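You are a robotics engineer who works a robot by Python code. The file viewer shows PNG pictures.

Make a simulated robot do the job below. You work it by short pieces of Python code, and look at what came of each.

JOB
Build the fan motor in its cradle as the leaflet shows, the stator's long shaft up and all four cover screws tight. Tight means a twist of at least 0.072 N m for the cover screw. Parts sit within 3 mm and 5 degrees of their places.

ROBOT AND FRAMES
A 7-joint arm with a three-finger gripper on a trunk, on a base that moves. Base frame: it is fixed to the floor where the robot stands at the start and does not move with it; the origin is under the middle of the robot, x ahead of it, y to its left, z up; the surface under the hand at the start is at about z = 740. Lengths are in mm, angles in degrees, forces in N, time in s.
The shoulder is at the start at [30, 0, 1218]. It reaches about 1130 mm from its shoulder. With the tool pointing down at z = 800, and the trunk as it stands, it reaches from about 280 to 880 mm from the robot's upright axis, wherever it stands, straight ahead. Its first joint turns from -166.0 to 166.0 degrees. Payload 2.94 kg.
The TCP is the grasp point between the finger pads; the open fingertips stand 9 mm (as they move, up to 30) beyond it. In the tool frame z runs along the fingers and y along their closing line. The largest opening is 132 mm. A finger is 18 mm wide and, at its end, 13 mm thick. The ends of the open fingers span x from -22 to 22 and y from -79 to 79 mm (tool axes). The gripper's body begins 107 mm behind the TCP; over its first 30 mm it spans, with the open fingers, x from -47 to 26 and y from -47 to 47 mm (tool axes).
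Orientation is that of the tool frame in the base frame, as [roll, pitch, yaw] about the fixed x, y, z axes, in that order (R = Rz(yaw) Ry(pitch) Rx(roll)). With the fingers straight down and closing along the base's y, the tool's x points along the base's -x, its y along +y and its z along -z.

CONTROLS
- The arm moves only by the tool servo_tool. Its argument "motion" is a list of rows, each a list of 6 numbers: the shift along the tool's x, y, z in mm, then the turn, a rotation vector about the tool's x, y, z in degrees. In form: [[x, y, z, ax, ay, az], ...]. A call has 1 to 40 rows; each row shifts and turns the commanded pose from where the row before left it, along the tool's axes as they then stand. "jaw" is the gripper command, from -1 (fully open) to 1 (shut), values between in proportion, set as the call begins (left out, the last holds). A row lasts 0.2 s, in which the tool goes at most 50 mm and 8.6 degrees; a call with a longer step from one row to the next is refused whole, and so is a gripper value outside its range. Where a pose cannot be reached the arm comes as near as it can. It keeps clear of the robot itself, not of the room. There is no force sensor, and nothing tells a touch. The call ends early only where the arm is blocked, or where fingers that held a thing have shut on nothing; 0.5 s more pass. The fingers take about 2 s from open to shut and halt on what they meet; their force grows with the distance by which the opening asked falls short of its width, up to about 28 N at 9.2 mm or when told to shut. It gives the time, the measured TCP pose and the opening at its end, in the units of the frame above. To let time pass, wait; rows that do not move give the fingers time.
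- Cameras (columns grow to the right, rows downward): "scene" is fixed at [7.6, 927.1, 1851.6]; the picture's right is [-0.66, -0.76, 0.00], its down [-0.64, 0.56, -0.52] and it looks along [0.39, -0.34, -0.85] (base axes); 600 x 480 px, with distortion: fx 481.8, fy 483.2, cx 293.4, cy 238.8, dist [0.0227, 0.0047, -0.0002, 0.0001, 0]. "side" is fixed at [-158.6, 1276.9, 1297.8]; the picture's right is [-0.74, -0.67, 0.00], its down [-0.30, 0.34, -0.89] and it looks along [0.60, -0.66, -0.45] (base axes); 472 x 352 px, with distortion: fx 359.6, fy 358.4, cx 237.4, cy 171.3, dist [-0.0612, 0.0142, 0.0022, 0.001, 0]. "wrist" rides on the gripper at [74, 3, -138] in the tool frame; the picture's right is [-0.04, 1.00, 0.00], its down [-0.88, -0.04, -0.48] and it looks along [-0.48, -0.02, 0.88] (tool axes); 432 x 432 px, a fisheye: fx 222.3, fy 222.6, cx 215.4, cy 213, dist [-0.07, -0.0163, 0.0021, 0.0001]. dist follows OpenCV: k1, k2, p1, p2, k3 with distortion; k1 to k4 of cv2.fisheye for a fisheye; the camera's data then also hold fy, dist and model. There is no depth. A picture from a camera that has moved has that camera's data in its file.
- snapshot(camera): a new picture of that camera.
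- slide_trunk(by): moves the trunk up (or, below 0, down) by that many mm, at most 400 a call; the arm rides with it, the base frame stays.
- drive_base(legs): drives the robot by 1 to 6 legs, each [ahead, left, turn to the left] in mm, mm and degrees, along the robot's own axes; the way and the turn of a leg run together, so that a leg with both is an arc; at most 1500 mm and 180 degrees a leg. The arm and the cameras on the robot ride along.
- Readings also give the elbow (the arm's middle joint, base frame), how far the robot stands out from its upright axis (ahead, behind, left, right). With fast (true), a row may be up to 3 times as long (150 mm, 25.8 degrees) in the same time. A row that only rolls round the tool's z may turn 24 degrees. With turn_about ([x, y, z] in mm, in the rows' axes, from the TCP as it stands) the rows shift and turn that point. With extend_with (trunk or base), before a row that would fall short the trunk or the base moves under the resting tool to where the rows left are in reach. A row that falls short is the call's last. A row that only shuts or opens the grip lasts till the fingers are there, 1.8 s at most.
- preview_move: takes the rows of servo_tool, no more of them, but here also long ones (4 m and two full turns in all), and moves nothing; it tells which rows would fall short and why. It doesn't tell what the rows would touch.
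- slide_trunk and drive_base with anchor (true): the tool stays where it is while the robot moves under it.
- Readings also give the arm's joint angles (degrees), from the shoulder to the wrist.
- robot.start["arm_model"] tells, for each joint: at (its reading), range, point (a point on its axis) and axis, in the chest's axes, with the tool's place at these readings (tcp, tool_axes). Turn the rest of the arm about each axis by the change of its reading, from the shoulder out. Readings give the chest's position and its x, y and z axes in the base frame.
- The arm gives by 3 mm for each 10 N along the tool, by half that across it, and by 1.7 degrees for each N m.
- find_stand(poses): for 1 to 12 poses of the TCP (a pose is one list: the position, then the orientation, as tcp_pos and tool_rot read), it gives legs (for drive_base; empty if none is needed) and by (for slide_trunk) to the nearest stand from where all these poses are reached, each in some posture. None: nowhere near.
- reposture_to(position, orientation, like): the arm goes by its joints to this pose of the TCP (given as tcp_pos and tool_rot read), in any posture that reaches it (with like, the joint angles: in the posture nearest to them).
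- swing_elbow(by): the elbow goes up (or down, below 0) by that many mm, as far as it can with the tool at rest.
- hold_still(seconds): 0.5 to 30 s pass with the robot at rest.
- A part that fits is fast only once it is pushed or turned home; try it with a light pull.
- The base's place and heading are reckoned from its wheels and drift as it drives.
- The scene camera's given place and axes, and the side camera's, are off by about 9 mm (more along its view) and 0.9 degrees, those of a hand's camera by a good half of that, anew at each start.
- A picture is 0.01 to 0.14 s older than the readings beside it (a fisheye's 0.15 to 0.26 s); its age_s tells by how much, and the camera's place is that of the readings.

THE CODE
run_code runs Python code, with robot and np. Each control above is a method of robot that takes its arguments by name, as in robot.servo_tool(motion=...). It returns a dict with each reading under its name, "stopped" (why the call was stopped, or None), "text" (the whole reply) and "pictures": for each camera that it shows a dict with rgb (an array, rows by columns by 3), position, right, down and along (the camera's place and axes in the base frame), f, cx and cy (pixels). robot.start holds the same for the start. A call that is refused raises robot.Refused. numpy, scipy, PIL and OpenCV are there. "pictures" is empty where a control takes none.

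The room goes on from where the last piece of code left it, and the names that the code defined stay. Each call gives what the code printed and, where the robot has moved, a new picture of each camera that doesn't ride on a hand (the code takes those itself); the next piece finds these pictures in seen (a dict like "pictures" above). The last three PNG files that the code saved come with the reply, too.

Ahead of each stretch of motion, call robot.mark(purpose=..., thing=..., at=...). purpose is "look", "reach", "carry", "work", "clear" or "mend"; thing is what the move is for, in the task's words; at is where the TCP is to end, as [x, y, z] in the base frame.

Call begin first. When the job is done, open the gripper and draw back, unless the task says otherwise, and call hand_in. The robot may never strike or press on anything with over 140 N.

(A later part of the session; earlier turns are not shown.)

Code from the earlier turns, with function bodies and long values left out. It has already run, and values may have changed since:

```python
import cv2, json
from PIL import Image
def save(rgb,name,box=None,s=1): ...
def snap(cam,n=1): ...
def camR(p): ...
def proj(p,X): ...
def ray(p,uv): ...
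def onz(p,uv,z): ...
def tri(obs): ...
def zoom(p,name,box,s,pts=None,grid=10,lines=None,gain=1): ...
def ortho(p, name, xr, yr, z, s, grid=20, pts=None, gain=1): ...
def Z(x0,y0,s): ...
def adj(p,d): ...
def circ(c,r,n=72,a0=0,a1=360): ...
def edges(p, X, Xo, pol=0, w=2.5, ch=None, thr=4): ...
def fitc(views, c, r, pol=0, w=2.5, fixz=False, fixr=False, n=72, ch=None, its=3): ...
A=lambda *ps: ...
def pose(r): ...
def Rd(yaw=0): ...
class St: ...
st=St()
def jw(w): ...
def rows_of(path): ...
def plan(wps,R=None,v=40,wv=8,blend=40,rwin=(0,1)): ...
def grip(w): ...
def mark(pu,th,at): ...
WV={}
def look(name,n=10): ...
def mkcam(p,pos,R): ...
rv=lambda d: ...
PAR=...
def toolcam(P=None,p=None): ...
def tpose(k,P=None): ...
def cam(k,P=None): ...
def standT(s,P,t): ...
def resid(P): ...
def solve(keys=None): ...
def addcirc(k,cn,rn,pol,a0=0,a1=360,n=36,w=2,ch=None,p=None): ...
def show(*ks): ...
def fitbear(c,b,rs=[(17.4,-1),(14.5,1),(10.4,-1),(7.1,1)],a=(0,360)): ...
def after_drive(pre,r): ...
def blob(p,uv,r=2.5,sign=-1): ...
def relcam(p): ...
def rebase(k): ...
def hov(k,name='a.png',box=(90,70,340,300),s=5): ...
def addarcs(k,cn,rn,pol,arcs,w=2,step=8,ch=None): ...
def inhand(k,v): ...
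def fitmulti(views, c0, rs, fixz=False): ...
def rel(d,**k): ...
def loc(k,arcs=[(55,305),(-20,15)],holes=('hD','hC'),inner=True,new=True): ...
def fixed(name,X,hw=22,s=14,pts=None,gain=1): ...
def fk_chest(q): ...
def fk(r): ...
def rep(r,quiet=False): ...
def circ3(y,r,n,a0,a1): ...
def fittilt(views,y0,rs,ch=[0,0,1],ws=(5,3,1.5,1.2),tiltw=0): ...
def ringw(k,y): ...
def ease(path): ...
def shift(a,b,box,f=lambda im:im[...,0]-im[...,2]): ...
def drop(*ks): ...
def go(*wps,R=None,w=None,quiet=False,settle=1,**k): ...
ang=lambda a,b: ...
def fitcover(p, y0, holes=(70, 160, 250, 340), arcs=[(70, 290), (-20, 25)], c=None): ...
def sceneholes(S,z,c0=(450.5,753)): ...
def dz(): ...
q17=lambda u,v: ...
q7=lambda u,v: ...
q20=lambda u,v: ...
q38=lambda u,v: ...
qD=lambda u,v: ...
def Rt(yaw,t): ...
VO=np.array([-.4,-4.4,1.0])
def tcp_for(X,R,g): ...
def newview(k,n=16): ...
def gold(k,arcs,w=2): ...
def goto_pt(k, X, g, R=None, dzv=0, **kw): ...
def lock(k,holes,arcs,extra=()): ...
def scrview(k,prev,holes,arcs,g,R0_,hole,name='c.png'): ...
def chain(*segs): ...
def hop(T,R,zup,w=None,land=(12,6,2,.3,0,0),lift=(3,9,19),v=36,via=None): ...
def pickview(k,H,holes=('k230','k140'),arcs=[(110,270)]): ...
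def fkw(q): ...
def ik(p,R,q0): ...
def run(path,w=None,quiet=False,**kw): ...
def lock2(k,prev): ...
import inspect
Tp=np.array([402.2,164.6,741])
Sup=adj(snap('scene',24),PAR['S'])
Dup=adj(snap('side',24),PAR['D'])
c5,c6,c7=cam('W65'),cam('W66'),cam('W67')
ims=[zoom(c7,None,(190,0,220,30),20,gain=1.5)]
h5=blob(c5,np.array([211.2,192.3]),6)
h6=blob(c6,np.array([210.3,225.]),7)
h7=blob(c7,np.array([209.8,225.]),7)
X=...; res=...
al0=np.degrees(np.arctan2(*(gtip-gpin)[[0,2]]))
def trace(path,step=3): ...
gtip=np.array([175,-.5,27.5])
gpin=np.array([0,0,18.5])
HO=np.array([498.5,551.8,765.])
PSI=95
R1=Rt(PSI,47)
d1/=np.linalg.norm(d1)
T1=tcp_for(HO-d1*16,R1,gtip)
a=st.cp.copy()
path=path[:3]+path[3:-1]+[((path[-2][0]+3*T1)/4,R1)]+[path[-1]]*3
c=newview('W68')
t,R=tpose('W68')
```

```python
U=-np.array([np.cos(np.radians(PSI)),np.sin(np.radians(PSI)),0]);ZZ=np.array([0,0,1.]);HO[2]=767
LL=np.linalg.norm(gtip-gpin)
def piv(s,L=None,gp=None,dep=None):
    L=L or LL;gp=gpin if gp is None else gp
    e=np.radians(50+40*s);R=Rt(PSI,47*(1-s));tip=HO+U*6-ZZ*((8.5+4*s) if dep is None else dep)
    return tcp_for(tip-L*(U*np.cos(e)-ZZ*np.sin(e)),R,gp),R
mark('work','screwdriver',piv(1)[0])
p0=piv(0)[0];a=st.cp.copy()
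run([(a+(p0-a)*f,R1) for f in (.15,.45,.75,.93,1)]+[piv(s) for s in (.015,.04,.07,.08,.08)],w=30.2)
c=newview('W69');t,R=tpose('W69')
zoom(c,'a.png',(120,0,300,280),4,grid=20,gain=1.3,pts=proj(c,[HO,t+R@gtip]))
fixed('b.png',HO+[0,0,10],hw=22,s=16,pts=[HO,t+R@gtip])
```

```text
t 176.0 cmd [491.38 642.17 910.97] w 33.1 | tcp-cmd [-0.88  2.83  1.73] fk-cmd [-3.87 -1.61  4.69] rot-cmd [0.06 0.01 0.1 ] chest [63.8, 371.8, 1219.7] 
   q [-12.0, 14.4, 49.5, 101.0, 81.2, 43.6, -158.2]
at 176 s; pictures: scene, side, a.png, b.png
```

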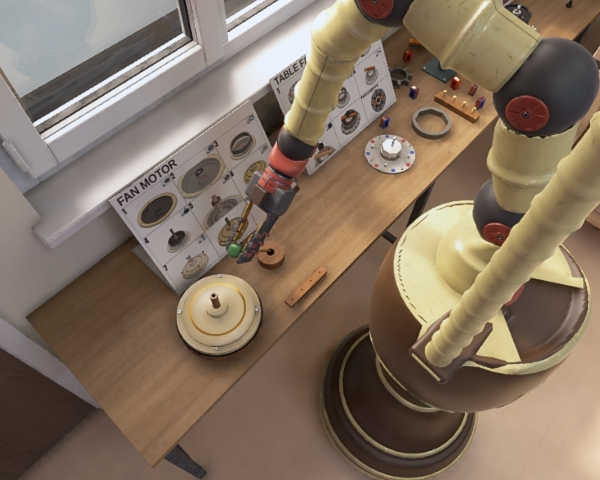

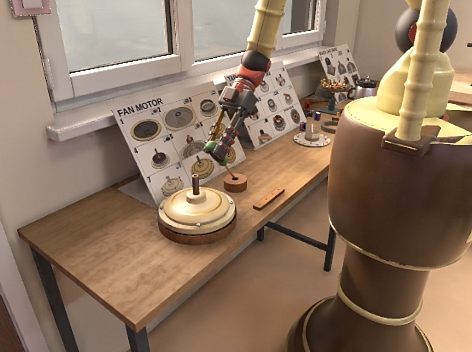

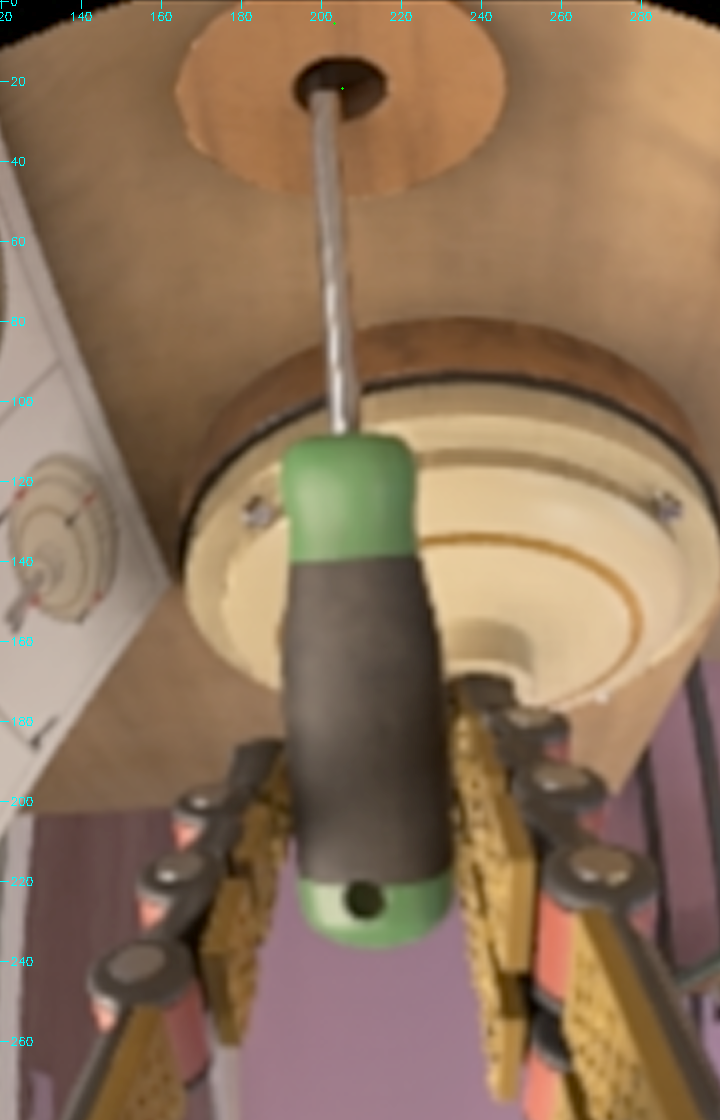

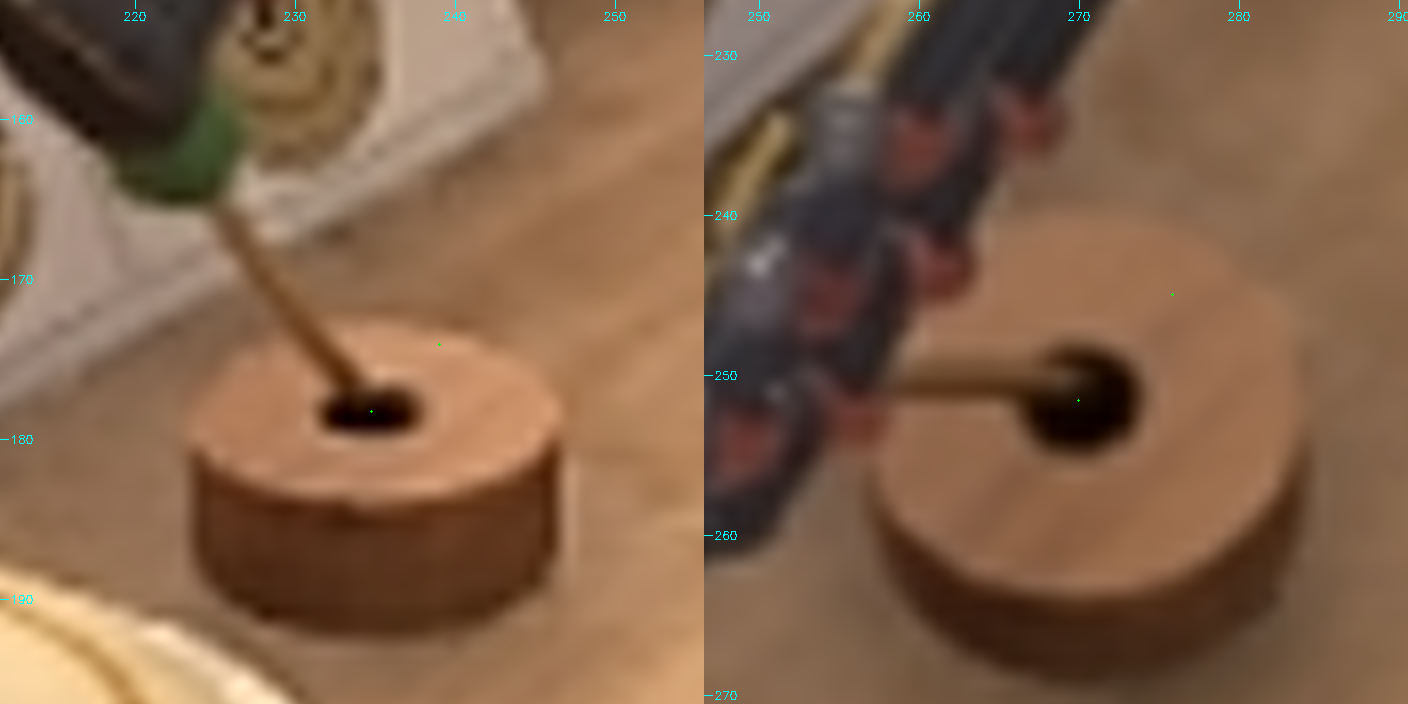

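```python
run([piv(s) for s in (.1,.15,.22,.29,.36,.43,.5,.55,.57,.57)])
c=newview('W70');t,R=tpose('W70')
zoom(c,'a.png',(120,0,300,280),4,grid=20,gain=1.3,pts=proj(c,[HO,t+R@gpin]))
fixed('b.png',HO+[0,30,90],hw=44,s=8,pts=[HO,t+R@gpin],gain=1.3)
```

```text
t 178.3 cmd [495.46 595.48 939.98] w 32.1 | tcp-cmd [-0.56  1.72  2.32] fk-cmd [-3.36 -0.48  4.72] rot-cmd [-0.23  0.17  0.17] chest [63.6, 372.1, 1219.7] 
   q [-18.0, 13.0, 32.9, 112.3, 50.6, 25.8, -123.9]
at 178 s; pictures: scene, side, a.png, b.png
```

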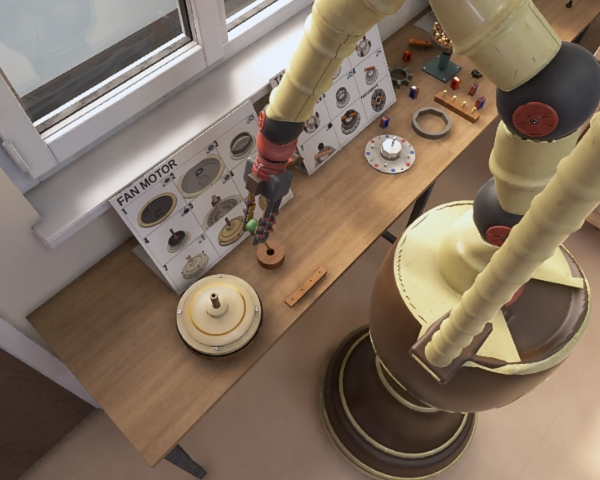

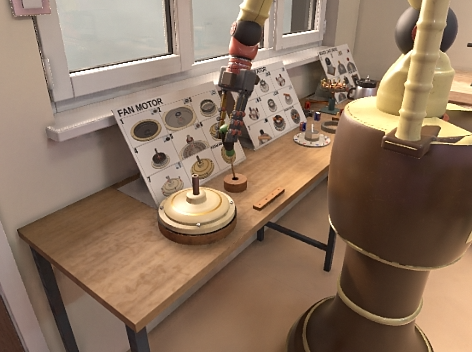

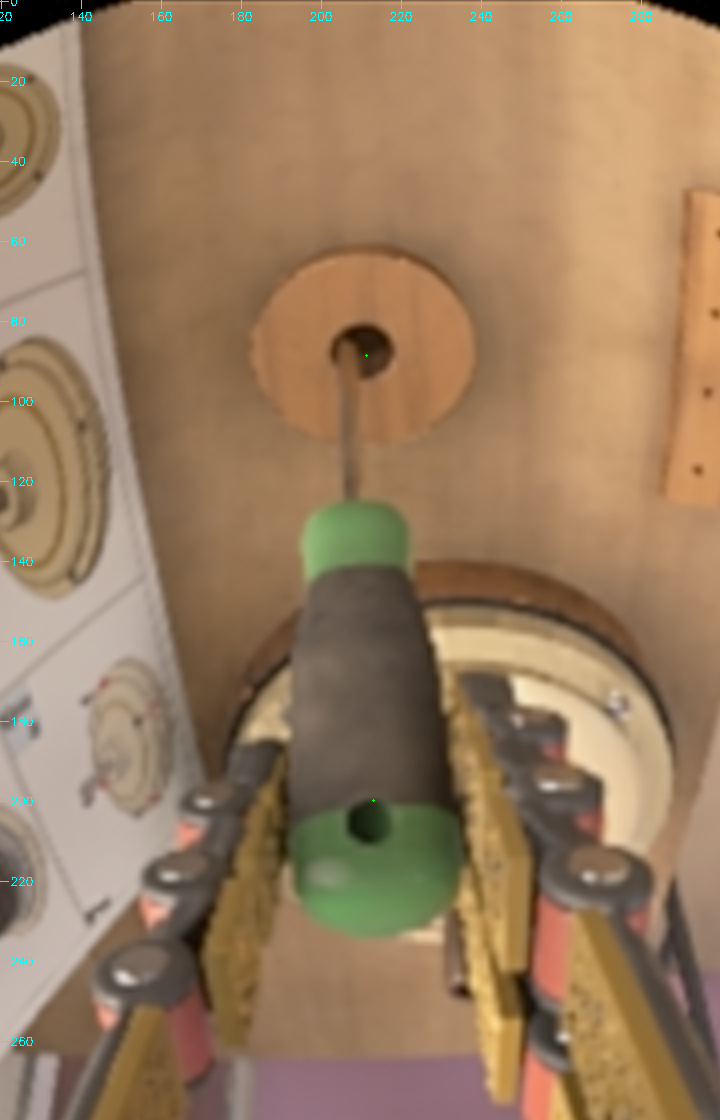

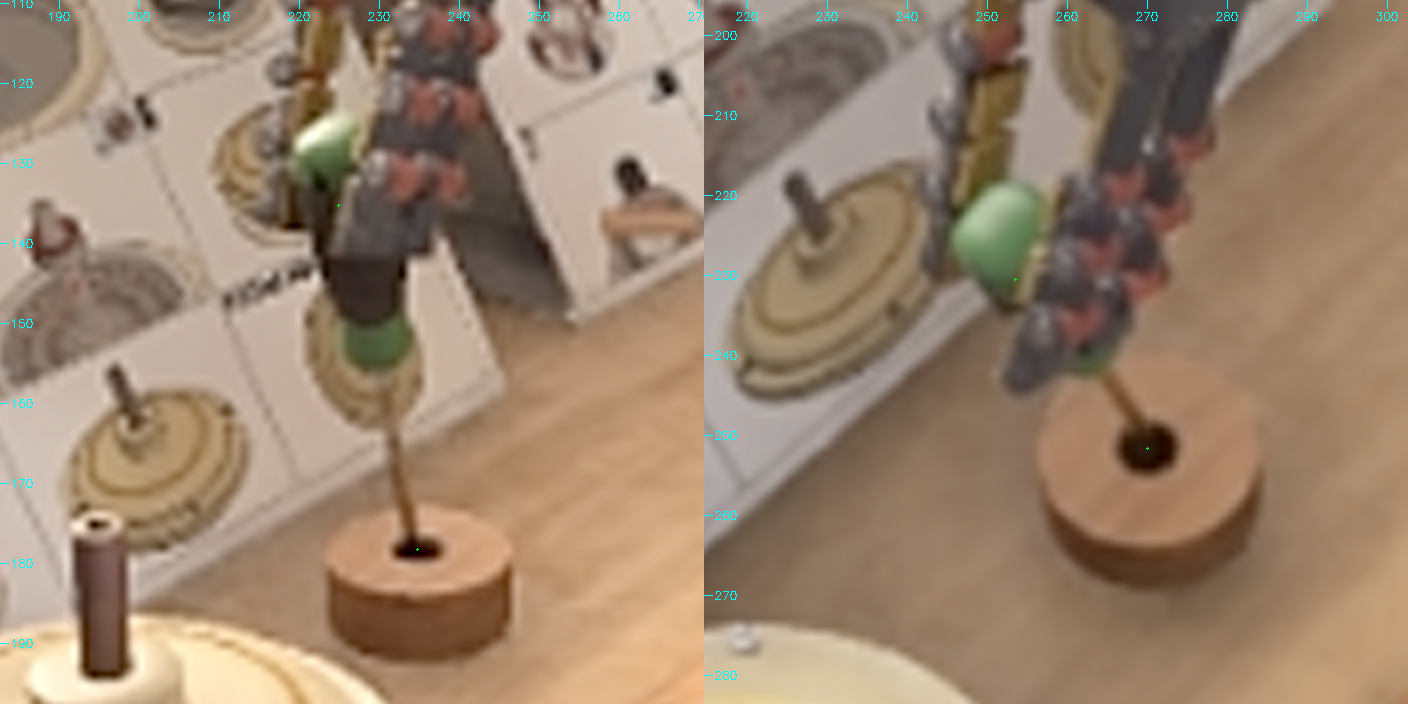

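```python
from scipy.ndimage import map_coordinates
TC=toolcam()
def tc(k): return toolcam(p=WV[k])
ax0=(gpin-gtip)/LL
# unrolled view of the driver in its first pose
ss=np.arange(-5,215,.2);yy=np.arange(-22,22,.2)
P=gtip+ss[None,:,None]*ax0+yy[:,None,None]*np.array([0,1,0.])
ims=[]
for k in ('W67','W68'):
    uv=proj(tc(k),P).astype(np.float32);im=cv2.remap(WV[k]['rgb'],uv[...,0],uv[...,1],cv2.INTER_CUBIC);im=(255*(im/255.)**(1/1.3)).astype(np.uint8)
    for s in range(0,215,10):
        u=int((s+5)*5);cv2.putText(im,str(s),(u-10,12),0,.38,(0,255,255),1)
        for y in range(-20,21,5): cv2.circle(im,(u,int((y+22)*5)),1,(0,255,255),-1)
    ims.append(im)
Image.fromarray(np.vstack(ims)).resize((1650,660),Image.BICUBIC).save('a.png');print(TC['position'])
```

```text
[  77.53    6.34 -143.24]
at 178 s; pictures: a.png
```

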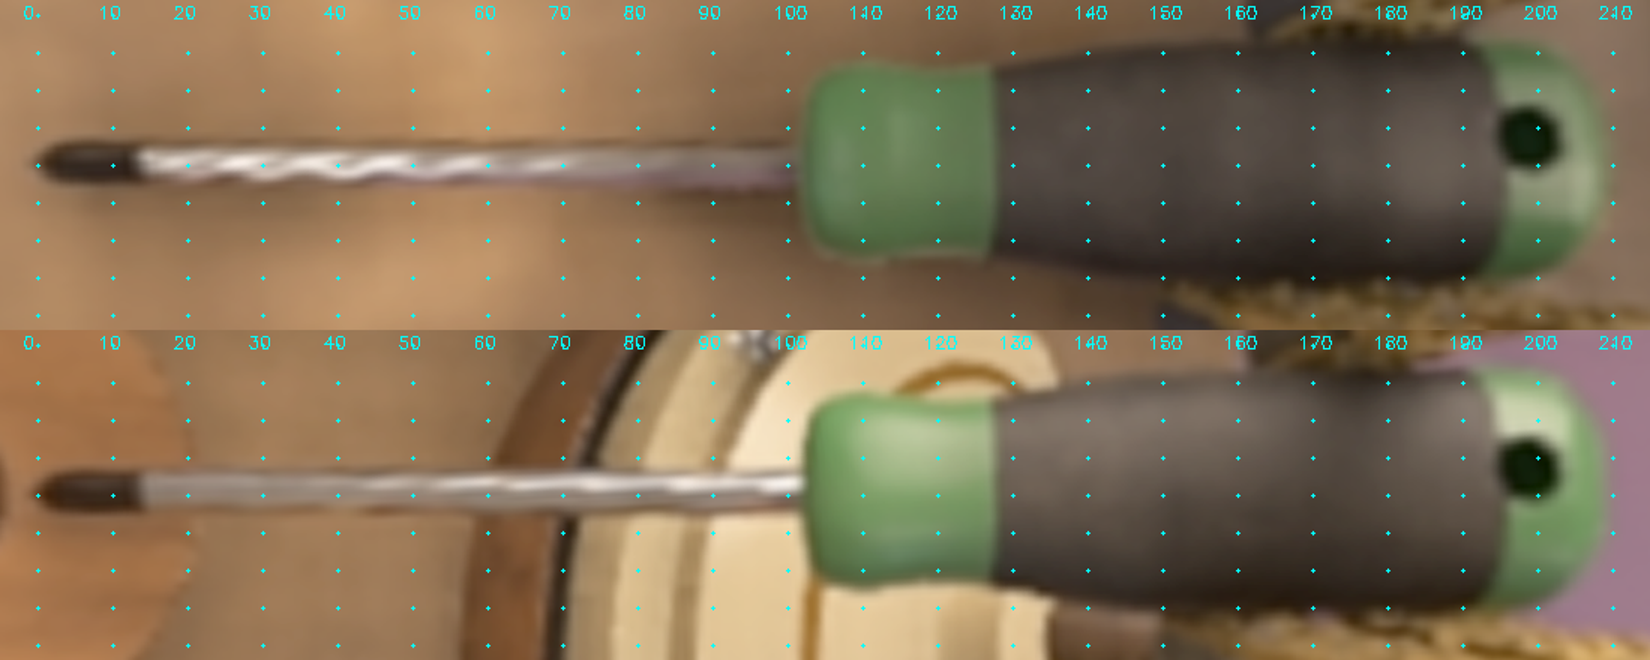

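```python
from scipy.ndimage import gaussian_filter
from scipy.interpolate import PchipInterpolator
def profile(sh):
    f,b1,b2,e,k=sh  # collar front, collar/grip, grip/butt, end, butt roundness
    pr=[(f,3),(f+.2,7),(f+1.8,10.5),(f+4.5,12.5),(111,13),(120,12.4),(b1,12.5),(135,13.7),(145,15),(155,15.7),(170,16),(b2,15.8)]
    lab=[1]*6+[2]*5
    for th in np.radians([0,15,30,45,60,75,90]): pr.append((e-k+k*np.sin(th),15.5-k+k*np.cos(th)));lab.append(1)
    pr.append((e+.01,0));lab.append(1)
    return np.array(pr),lab
TH=np.linspace(0,2*np.pi,48,endpoint=False)
def render(c,tip,ax,sh,box,S=8):
    pr,lab=profile(sh);e1=np.cross(ax,[.3,1,.2]);e1/=np.linalg.norm(e1);e2=np.cross(ax,e1)
    C=tip+pr[:,0,None,None]*ax+pr[:,1,None,None]*(np.cos(TH)[:,None]*e1+np.sin(TH)[:,None]*e2)
    uv=((proj(c,C)-[box[0]-.5,box[1]-.5])*S-.5)*16
    im=np.zeros(((box[3]-box[1])*S,(box[2]-box[0])*S),np.uint8);sc=(c['position']-tip)@ax
    for i in np.argsort(-abs((pr[1:,0]+pr[:-1,0])/2-sc)):
        cv2.fillConvexPoly(im,cv2.convexHull(np.round(uv[i:i+2].reshape(-1,2)).astype(np.int32)),int(lab[i]),8,4)
    return im
def greenness(p,box):
    a=p['rgb'][box[1]:box[3],box[0]:box[2]].astype(float);g=(a[...,1]-a[...,0])/(a[...,1]+a[...,0]+10)
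    return 1/(1+np.exp(-(g+.005)/.02))
def axis_of(x): # x: point at s=175 (3), alpha, beta
    d=np.array([np.sin(np.radians(x[3])),np.tan(np.radians(x[4])),np.cos(np.radians(x[3]))]);d/=np.linalg.norm(d)
    return x[:3]+175*d,-d
BOX=(180,100,245,250)
def gres(k,x,sh):
    im=render(tc(k),*axis_of(x),sh,BOX);m=cv2.resize((im==1).astype(np.float32),None,fx=1/8,fy=1/8,interpolation=cv2.INTER_AREA)
    return (gaussian_filter(m,1)-gaussian_filter(greenness(WV[k],BOX),.9)).ravel()
def gn(f,x,h,n=12):
    x=np.array(x,float)
    for it in range(n):
        r=f(x);J=np.stack([(f(x+np.eye(len(x))[i]*h)-f(x-np.eye(len(x))[i]*h))/(2*h) for i in range(len(x))],1)
        x=x-np.linalg.solve(J.T@J+1e-3*np.eye(len(x)),J.T@r)
    return x,float(f(x)@f(x))
x68=np.array([0,-.3,18.5,87,-.1]);SH,e=gn(lambda sh:gres('W68',x68,sh),[102.5,126,187,204,10],.3);print(SH,e)
XP={}
def overlay(k,x,box=(175,75,255,250),s=6):
    im=zoom(WV[k],None,box,s,gain=1.3);L=render(tc(k),*axis_of(x),SH,box,s)
    im[(cv2.morphologyEx(L,cv2.MORPH_GRADIENT,np.ones((2,2),np.uint8))>0)]=(255,0,0)
    tip,ax=axis_of(x)
    for q in proj(tc(k),[tip,tip+14*ax,tip+50*ax]): cv2.circle(im,tuple(np.round((q-[box[0]-.5,box[1]-.5])*s-.5).astype(int).tolist()),1,(0,255,0),-1)
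    return im
for k,a in (('W68',87),('W69',81),('W70',38)):
    XP[k],e=gn(lambda x:gres(k,x,SH),[0,-.3,18.5,a,-.5],.3);print(k,XP[k],e,axis_of(XP[k])[0])
Image.fromarray(np.hstack([overlay(k,XP[k]) for k in XP])).save('a.png')
t,R=tpose('W70');print(t+R@axis_of(XP['W70'])[0]-HO)
```

```text
[101.81 126.35 187.08 202.82   7.72] 35.19724745840488
W68 [-0.1  -1.01 18.64 86.4  -0.06] 19.423162471807323 [174.55  -1.2   29.63]
W69 [ 0.18 -0.87 17.45 81.73 -1.16] 20.314627093030243 [173.33  -4.41  42.62]
W70 [ 4.83 -0.24 15.41 35.98 -2.5 ] 25.81759350143223 [107.55  -7.88 156.88]
[  8.49  -6.59 -10.4 ]
at 178 s; pictures: a.png
```

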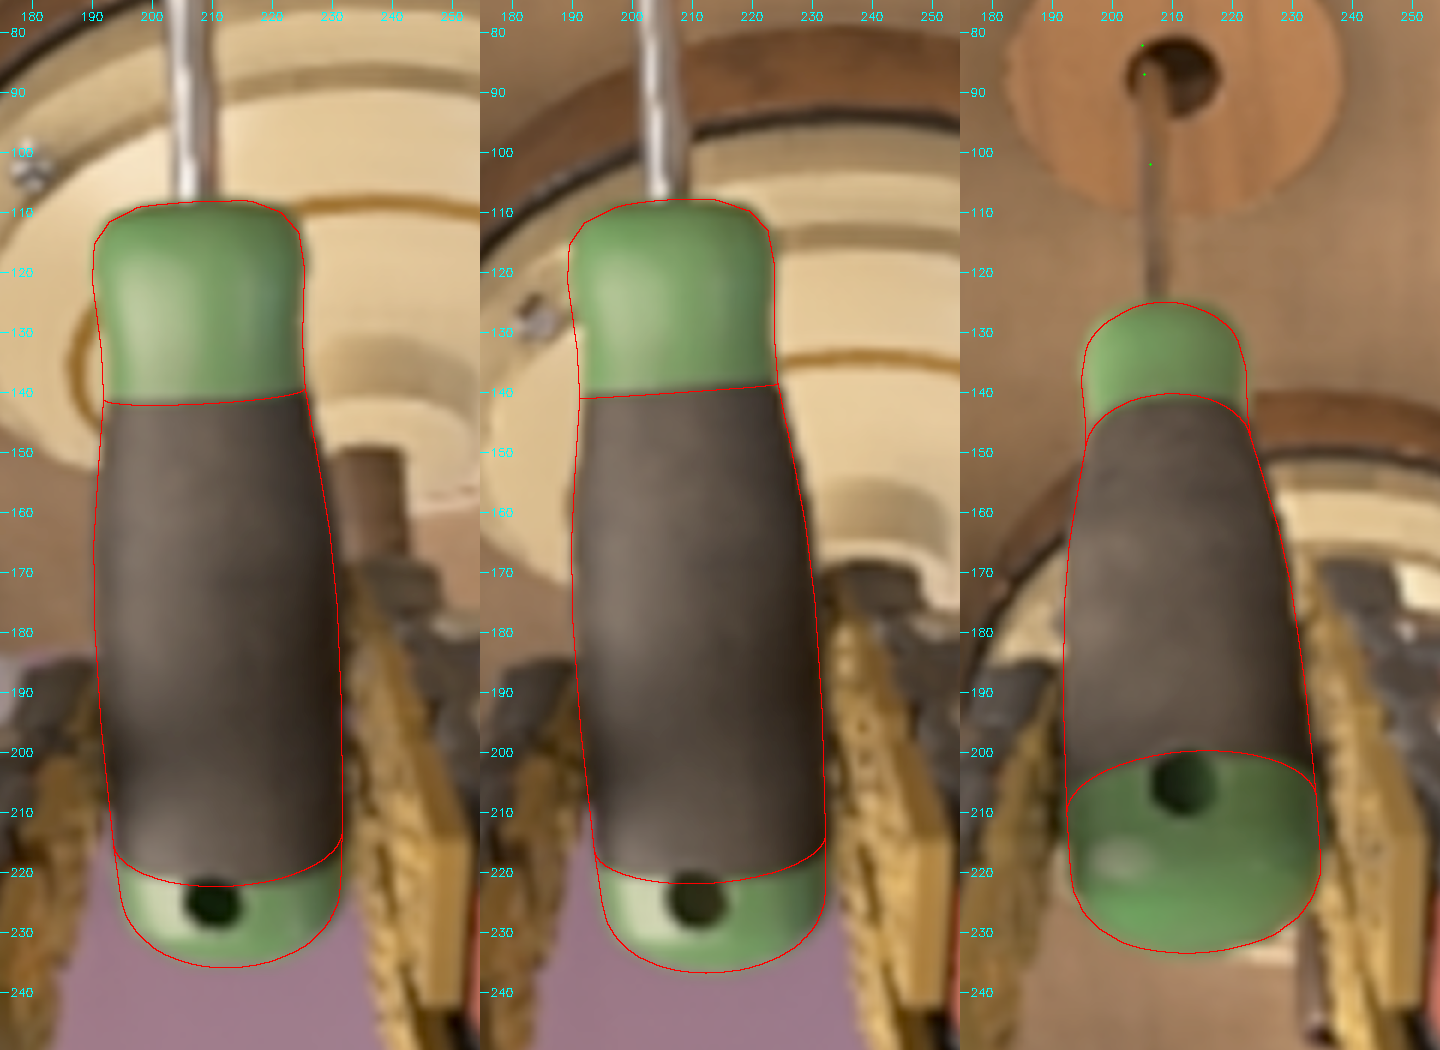

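```python
FX={}
def fixviews(k): FX[k]=[adj(snap('side',6),PAR['D']),adj(snap('scene',6),PAR['S'])]
def fres(k,x,boxes):
    t,R=tpose(k);tip,ax=axis_of(x);out=[]
    for p,box in zip(FX[k],boxes):
        im=render(p,t+R@tip,R@ax,SH,box);m=cv2.resize((im==1).astype(np.float32),None,fx=1/8,fy=1/8,interpolation=cv2.INTER_AREA)
        out.append((gaussian_filter(m,1)-gaussian_filter(greenness(p,box),.9)).ravel())
    return np.concatenate(out)
def fover(k,x,s=12):
    t,R=tpose(k);tip,ax=axis_of(x);ims=[]
    w=WV[k]['w']/2
    fp=np.array([[a,w+b,32.3] for a in(-22,-4,4,22) for b in (0,13)]+[[a,-w-b,32.3] for a in(-9,9) for b in (0,13)])
    for p in FX[k]:
        u=proj(p,t+R@(tip+125*ax)).astype(int);box=(u[0]-26,u[1]-38,u[0]+26,u[1]+38)
        im=zoom(p,None,box,s,gain=1.3,pts=proj(p,t+np.vstack([fp,[tip+q*ax for q in(0,14,50,80)]])@R.T));L=render(p,t+R@tip,R@ax,SH,box,s)
        im[(cv2.morphologyEx(L,cv2.MORPH_GRADIENT,np.ones((2,2),np.uint8))>0)]=(255,0,0);ims.append(im)
    return np.hstack(ims)
fixviews('W70');Image.fromarray(fover('W70',XP['W70'])).save('a.png')
```

```text
at 178 s; pictures: a.png
```

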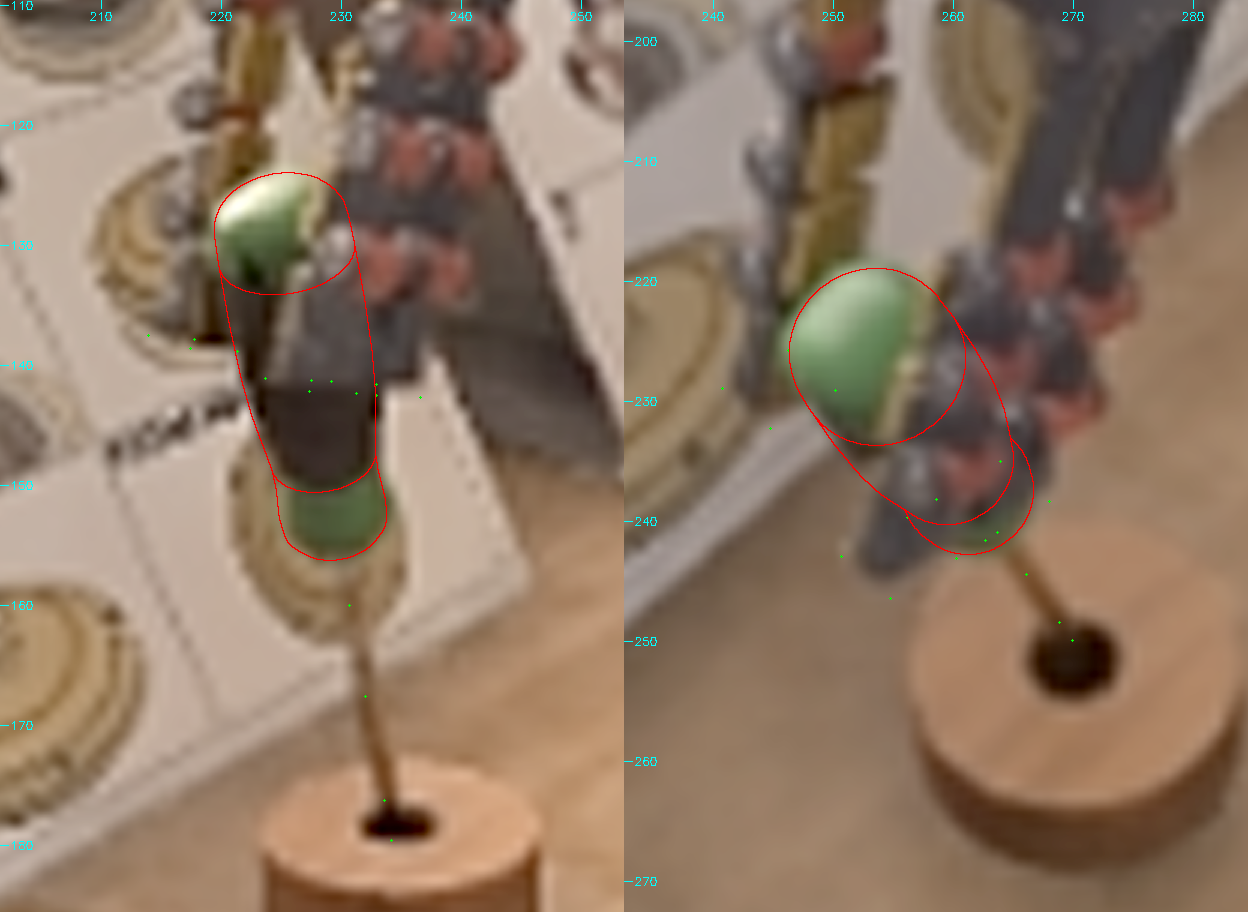

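```python
t,R=tpose('W70');dW=-(R@axis_of(XP['W70'])[1]);dW=st.cR@np.array([np.sin(np.radians(36)),0,np.cos(np.radians(36))]);print(dW)
a=st.cp.copy();b=a-ZZ*19
run([(a-ZZ*z,st.cR) for z in (2,7,13,19)]+[(b+dW*f,st.cR) for f in (4,8,12,16,18,18)])
c=newview('W71');fixviews('W71')
XP['W71'],e=gn(lambda x:gres('W71',x,SH),XP['W70']+[-8,0,-11,0,0],.3,16);print(XP['W71'],e,axis_of(XP['W71'])[0])
t,R=tpose('W71');print(t+R@axis_of(XP['W71'])[0]-HO)
Image.fromarray(overlay('W71',XP['W71'],box=(165,75,265,270),s=5)).save('a.png');Image.fromarray(fover('W71',XP['W71'])).save('b.png')
```

```text
[ 0.02 -0.27 -0.96]
t 180.5 cmd [495.89 590.6  903.66] w 31.6 | tcp-cmd [-1.19  2.    4.14] fk-cmd [-3.45 -0.32  7.98] rot-cmd [-0.01 -0.    0.4 ] chest [62.0, 372.6, 1219.7] 
   q [-17.2, 14.5, 38.0, 108.7, 55.8, 24.2, -130.7]
[-6.09 -0.49  6.54 37.33 -1.55] 46.56146434620211 [ 99.99  -5.22 145.64]
[  5.98  -8.51 -33.56]
at 181 s; pictures: scene, side, a.png, b.png
```

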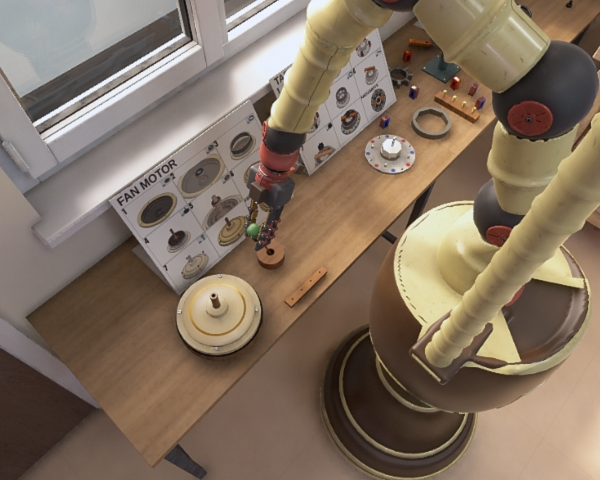

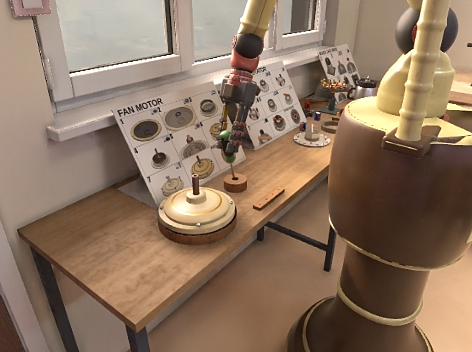

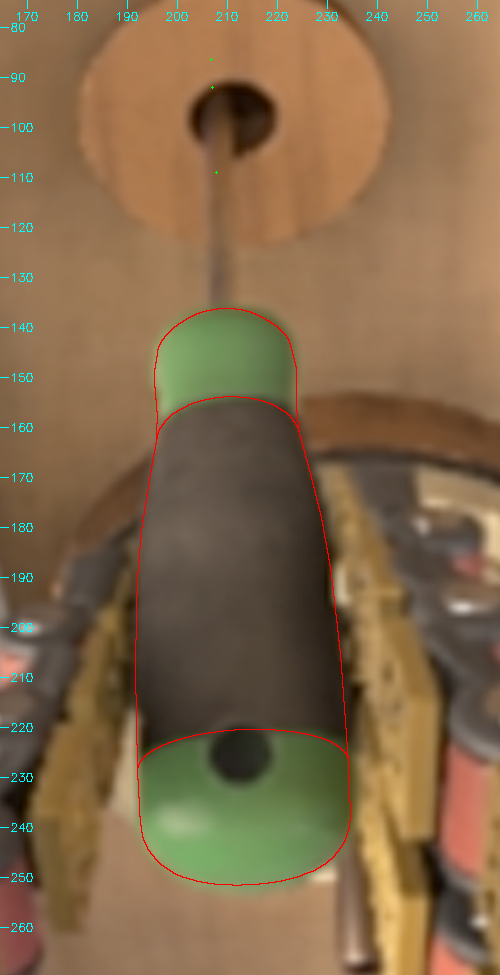

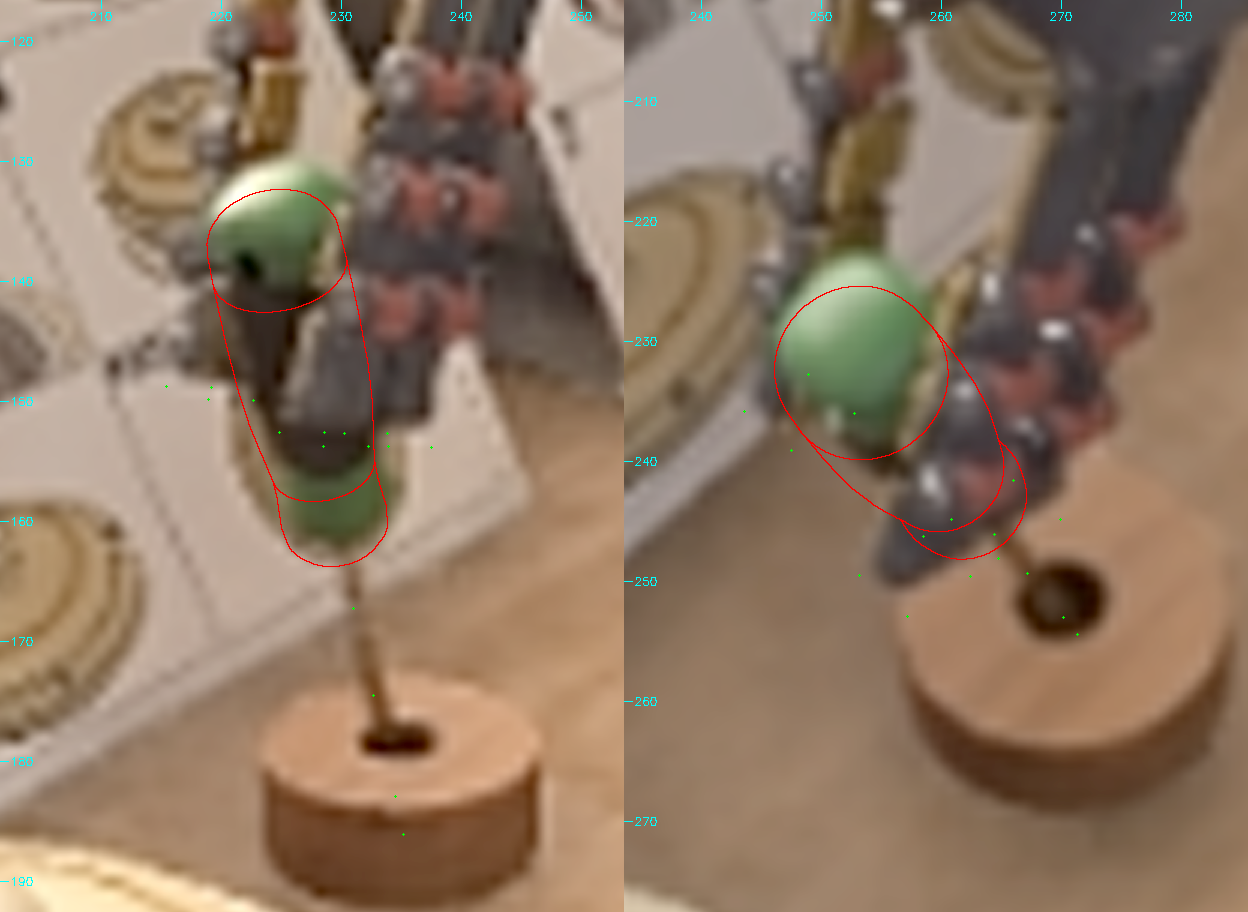

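```python
gp2=np.array([0,0,8.6]);L2=168.;t0=47*.43;al=37.
tipc=st.cp+st.cR@(gp2+L2*np.array([np.sin(np.radians(al)),0,np.cos(np.radians(al))]));e0=90+t0-al;print(tipc+VO-HO,e0)
def piv2(s,feed=0):
    e=np.radians(e0+(90-e0)*s);R=Rt(PSI,t0*(1-s))
    return tipc-(L2-feed)*(U*np.cos(e)-ZZ*np.sin(e))-R@gp2,R
run([piv2(s,s) for s in (.04,.14,.27,.4,.53,.63,.67,.67)])
c=newview('W72');fixviews('W72')
def standV(k):
    # pose of the hand from the stand's top edge and hole
    P=HO+RS*np.c_[np.cos(TH),np.sin(TH),0*TH]
    return P
XP['W72'],e=gn(lambda x:gres('W72',x,SH),[-2,-.5,-1,12,-1],.3,16);print(XP['W72'],e,axis_of(XP['W72'])[0])
t,R=tpose('W72');print(t+R@axis_of(XP['W72'])[0]-HO)
Image.fromarray(overlay('W72',XP['W72'],box=(165,100,265,270),s=6)).save('a.png');Image.fromarray(fover('W72',XP['W72'])).save('b.png')
```

```text
[  0.96 -10.99 -31.25] 73.21000000000001
t 182.2 cmd [498.54 560.31 909.84] w 31.6 | tcp-cmd [-0.64  1.79  3.36] fk-cmd [-2.6  -0.23  5.37] rot-cmd [-0.17 -0.02  0.2 ] chest [63.9, 373.9, 1219.9] 
   q [-21.2, 21.4, 22.8, 117.4, 21.4, 17.4, -94.3]
[-0.93 -0.49 -1.58 11.89 -0.18] 30.490844584595575 [ 35.12  -1.04 169.67]
[  2.   -10.92 -28.76]
at 182 s; pictures: scene, side, a.png, b.png
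```

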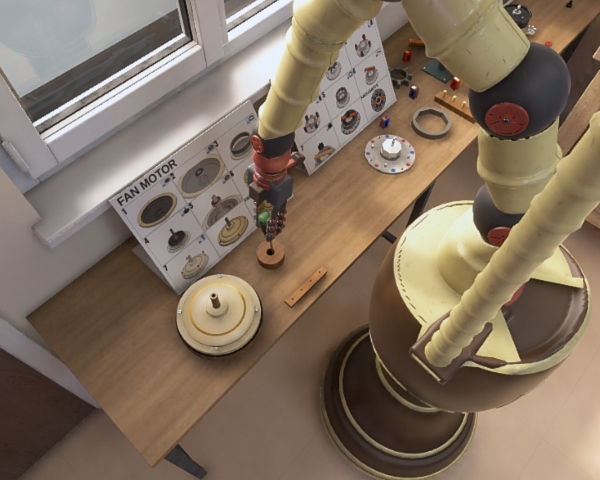

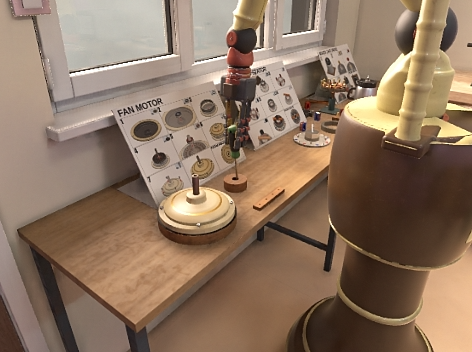

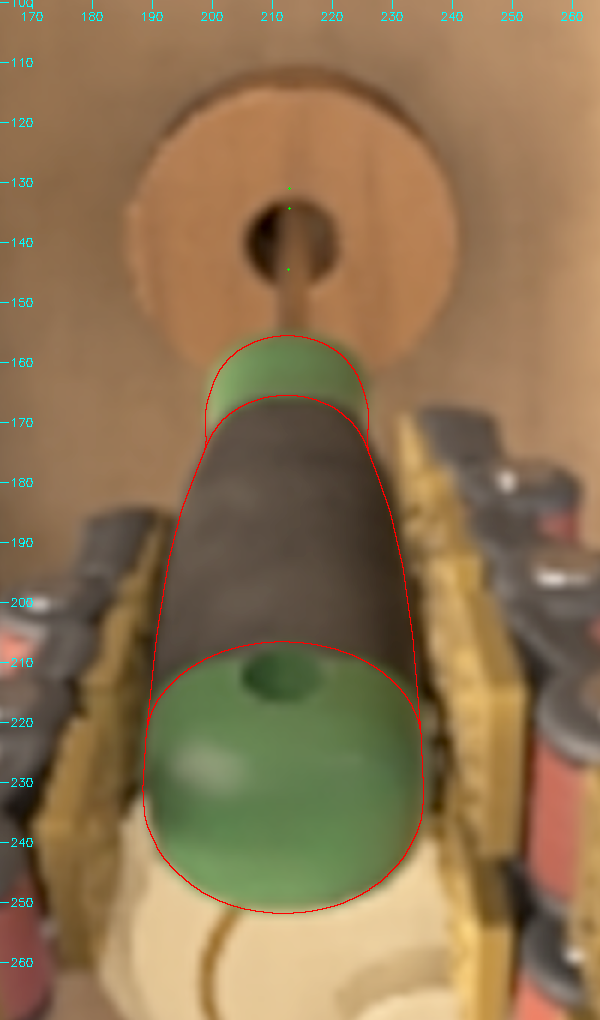

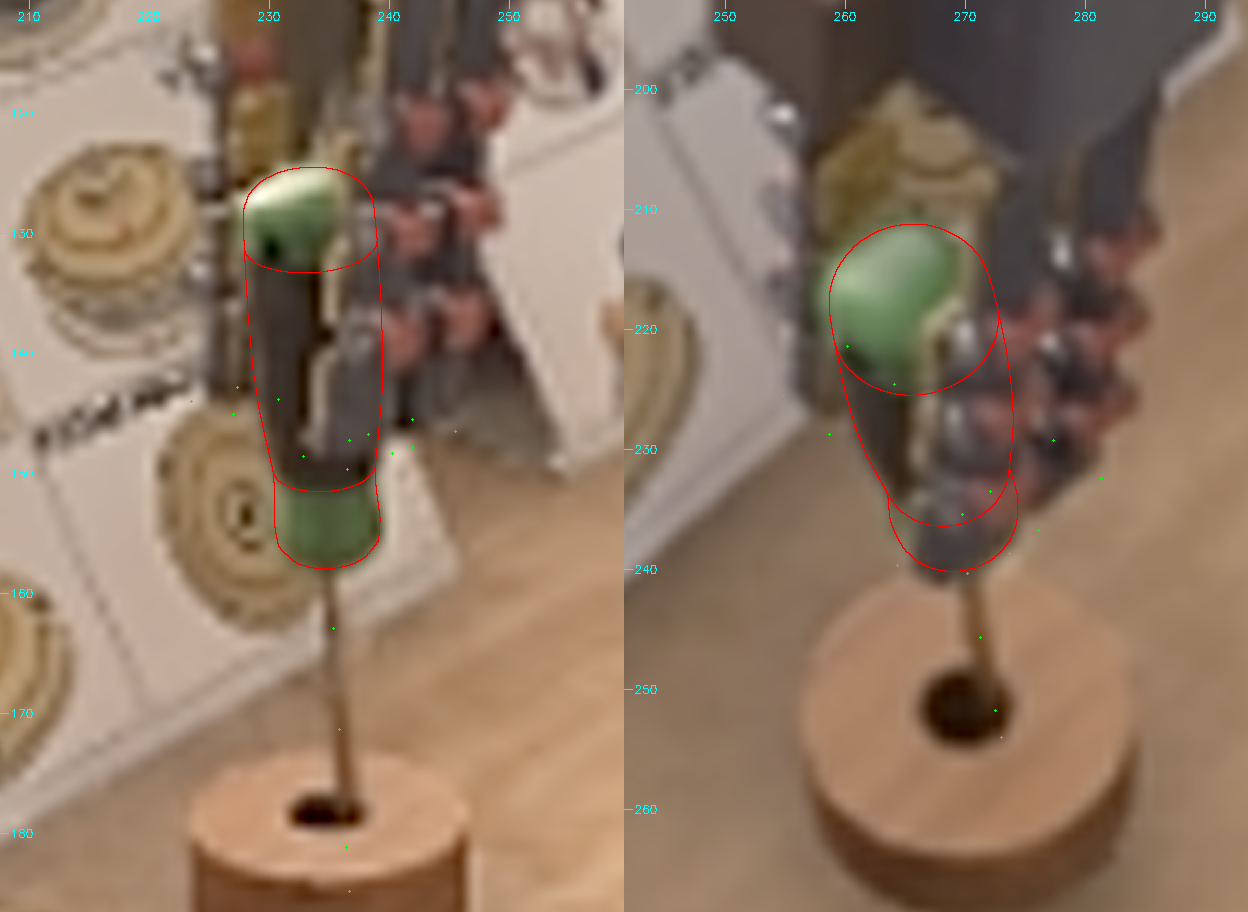

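```python
run([piv2(s,.67) for s in (.7,.78,.86,.93,.965,.97)])
c=newview('W73',6)
grip(22);run([(st.cp,st.cR)])
c=newview('W74');fixviews('W74')
for k in('W73','W74'):
    XP[k],e=gn(lambda x:gres(k,x,SH),[1,-.5,-2,1,0],.3,12);print(XP[k],e,axis_of(XP[k])[0])
t,R=tpose('W74');print(t+R@axis_of(XP['W74'])[0]-HO)
Image.fromarray(np.hstack([overlay(k,XP[k],box=(165,110,265,270),s=6) for k in('W73','W74')])).save('a.png');Image.fromarray(fover('W74',XP['W74'])).save('b.png')
```

```text
t 183.6 cmd [499.74 546.59 910.67] w 31.2 | tcp-cmd [-2.14  1.21  1.63] fk-cmd [-3.61  0.41  5.14] rot-cmd [ 0.  -0.1  0.2] chest [63.9, 374.2, 1219.9] 
   q [-23.0, 23.0, 19.8, 118.7, 2.0, 18.0, -74.1]
t 184.4 cmd [499.74 546.59 910.67] w 31.2 | tcp-cmd [-1.94  1.41  1.73] fk-cmd [-3.96  0.1   4.72] rot-cmd [-0.11 -0.01  0.2 ] chest [63.8, 374.1, 1219.9] 
   q [-23.0, 23.1, 19.8, 118.6, 1.9, 18.2, -73.9]
t 184.7 cmd [499.74 546.59 910.67] w 31.2 | tcp-cmd [-1.84  1.41  1.83] fk-cmd [-3.96  0.1   4.72] rot-cmd [-0.11 -0.01  0.2 ] chest [63.8, 374.1, 1219.9] 
   q [-23.0, 23.1, 19.8, 118.6, 1.9, 18.2, -73.9]
[ 4.17 -0.86 -3.67 -1.62  0.28] 36.597139600386605 [ -0.78  -0.   171.26]
[ 4.53 -0.9  -3.96 -2.45  0.14] 39.15371001203341 [ -2.96  -0.47 170.87]
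[  0.9   -4.82 -26.16]
at 185 s; pictures: scene, side, a.png, b.png
```

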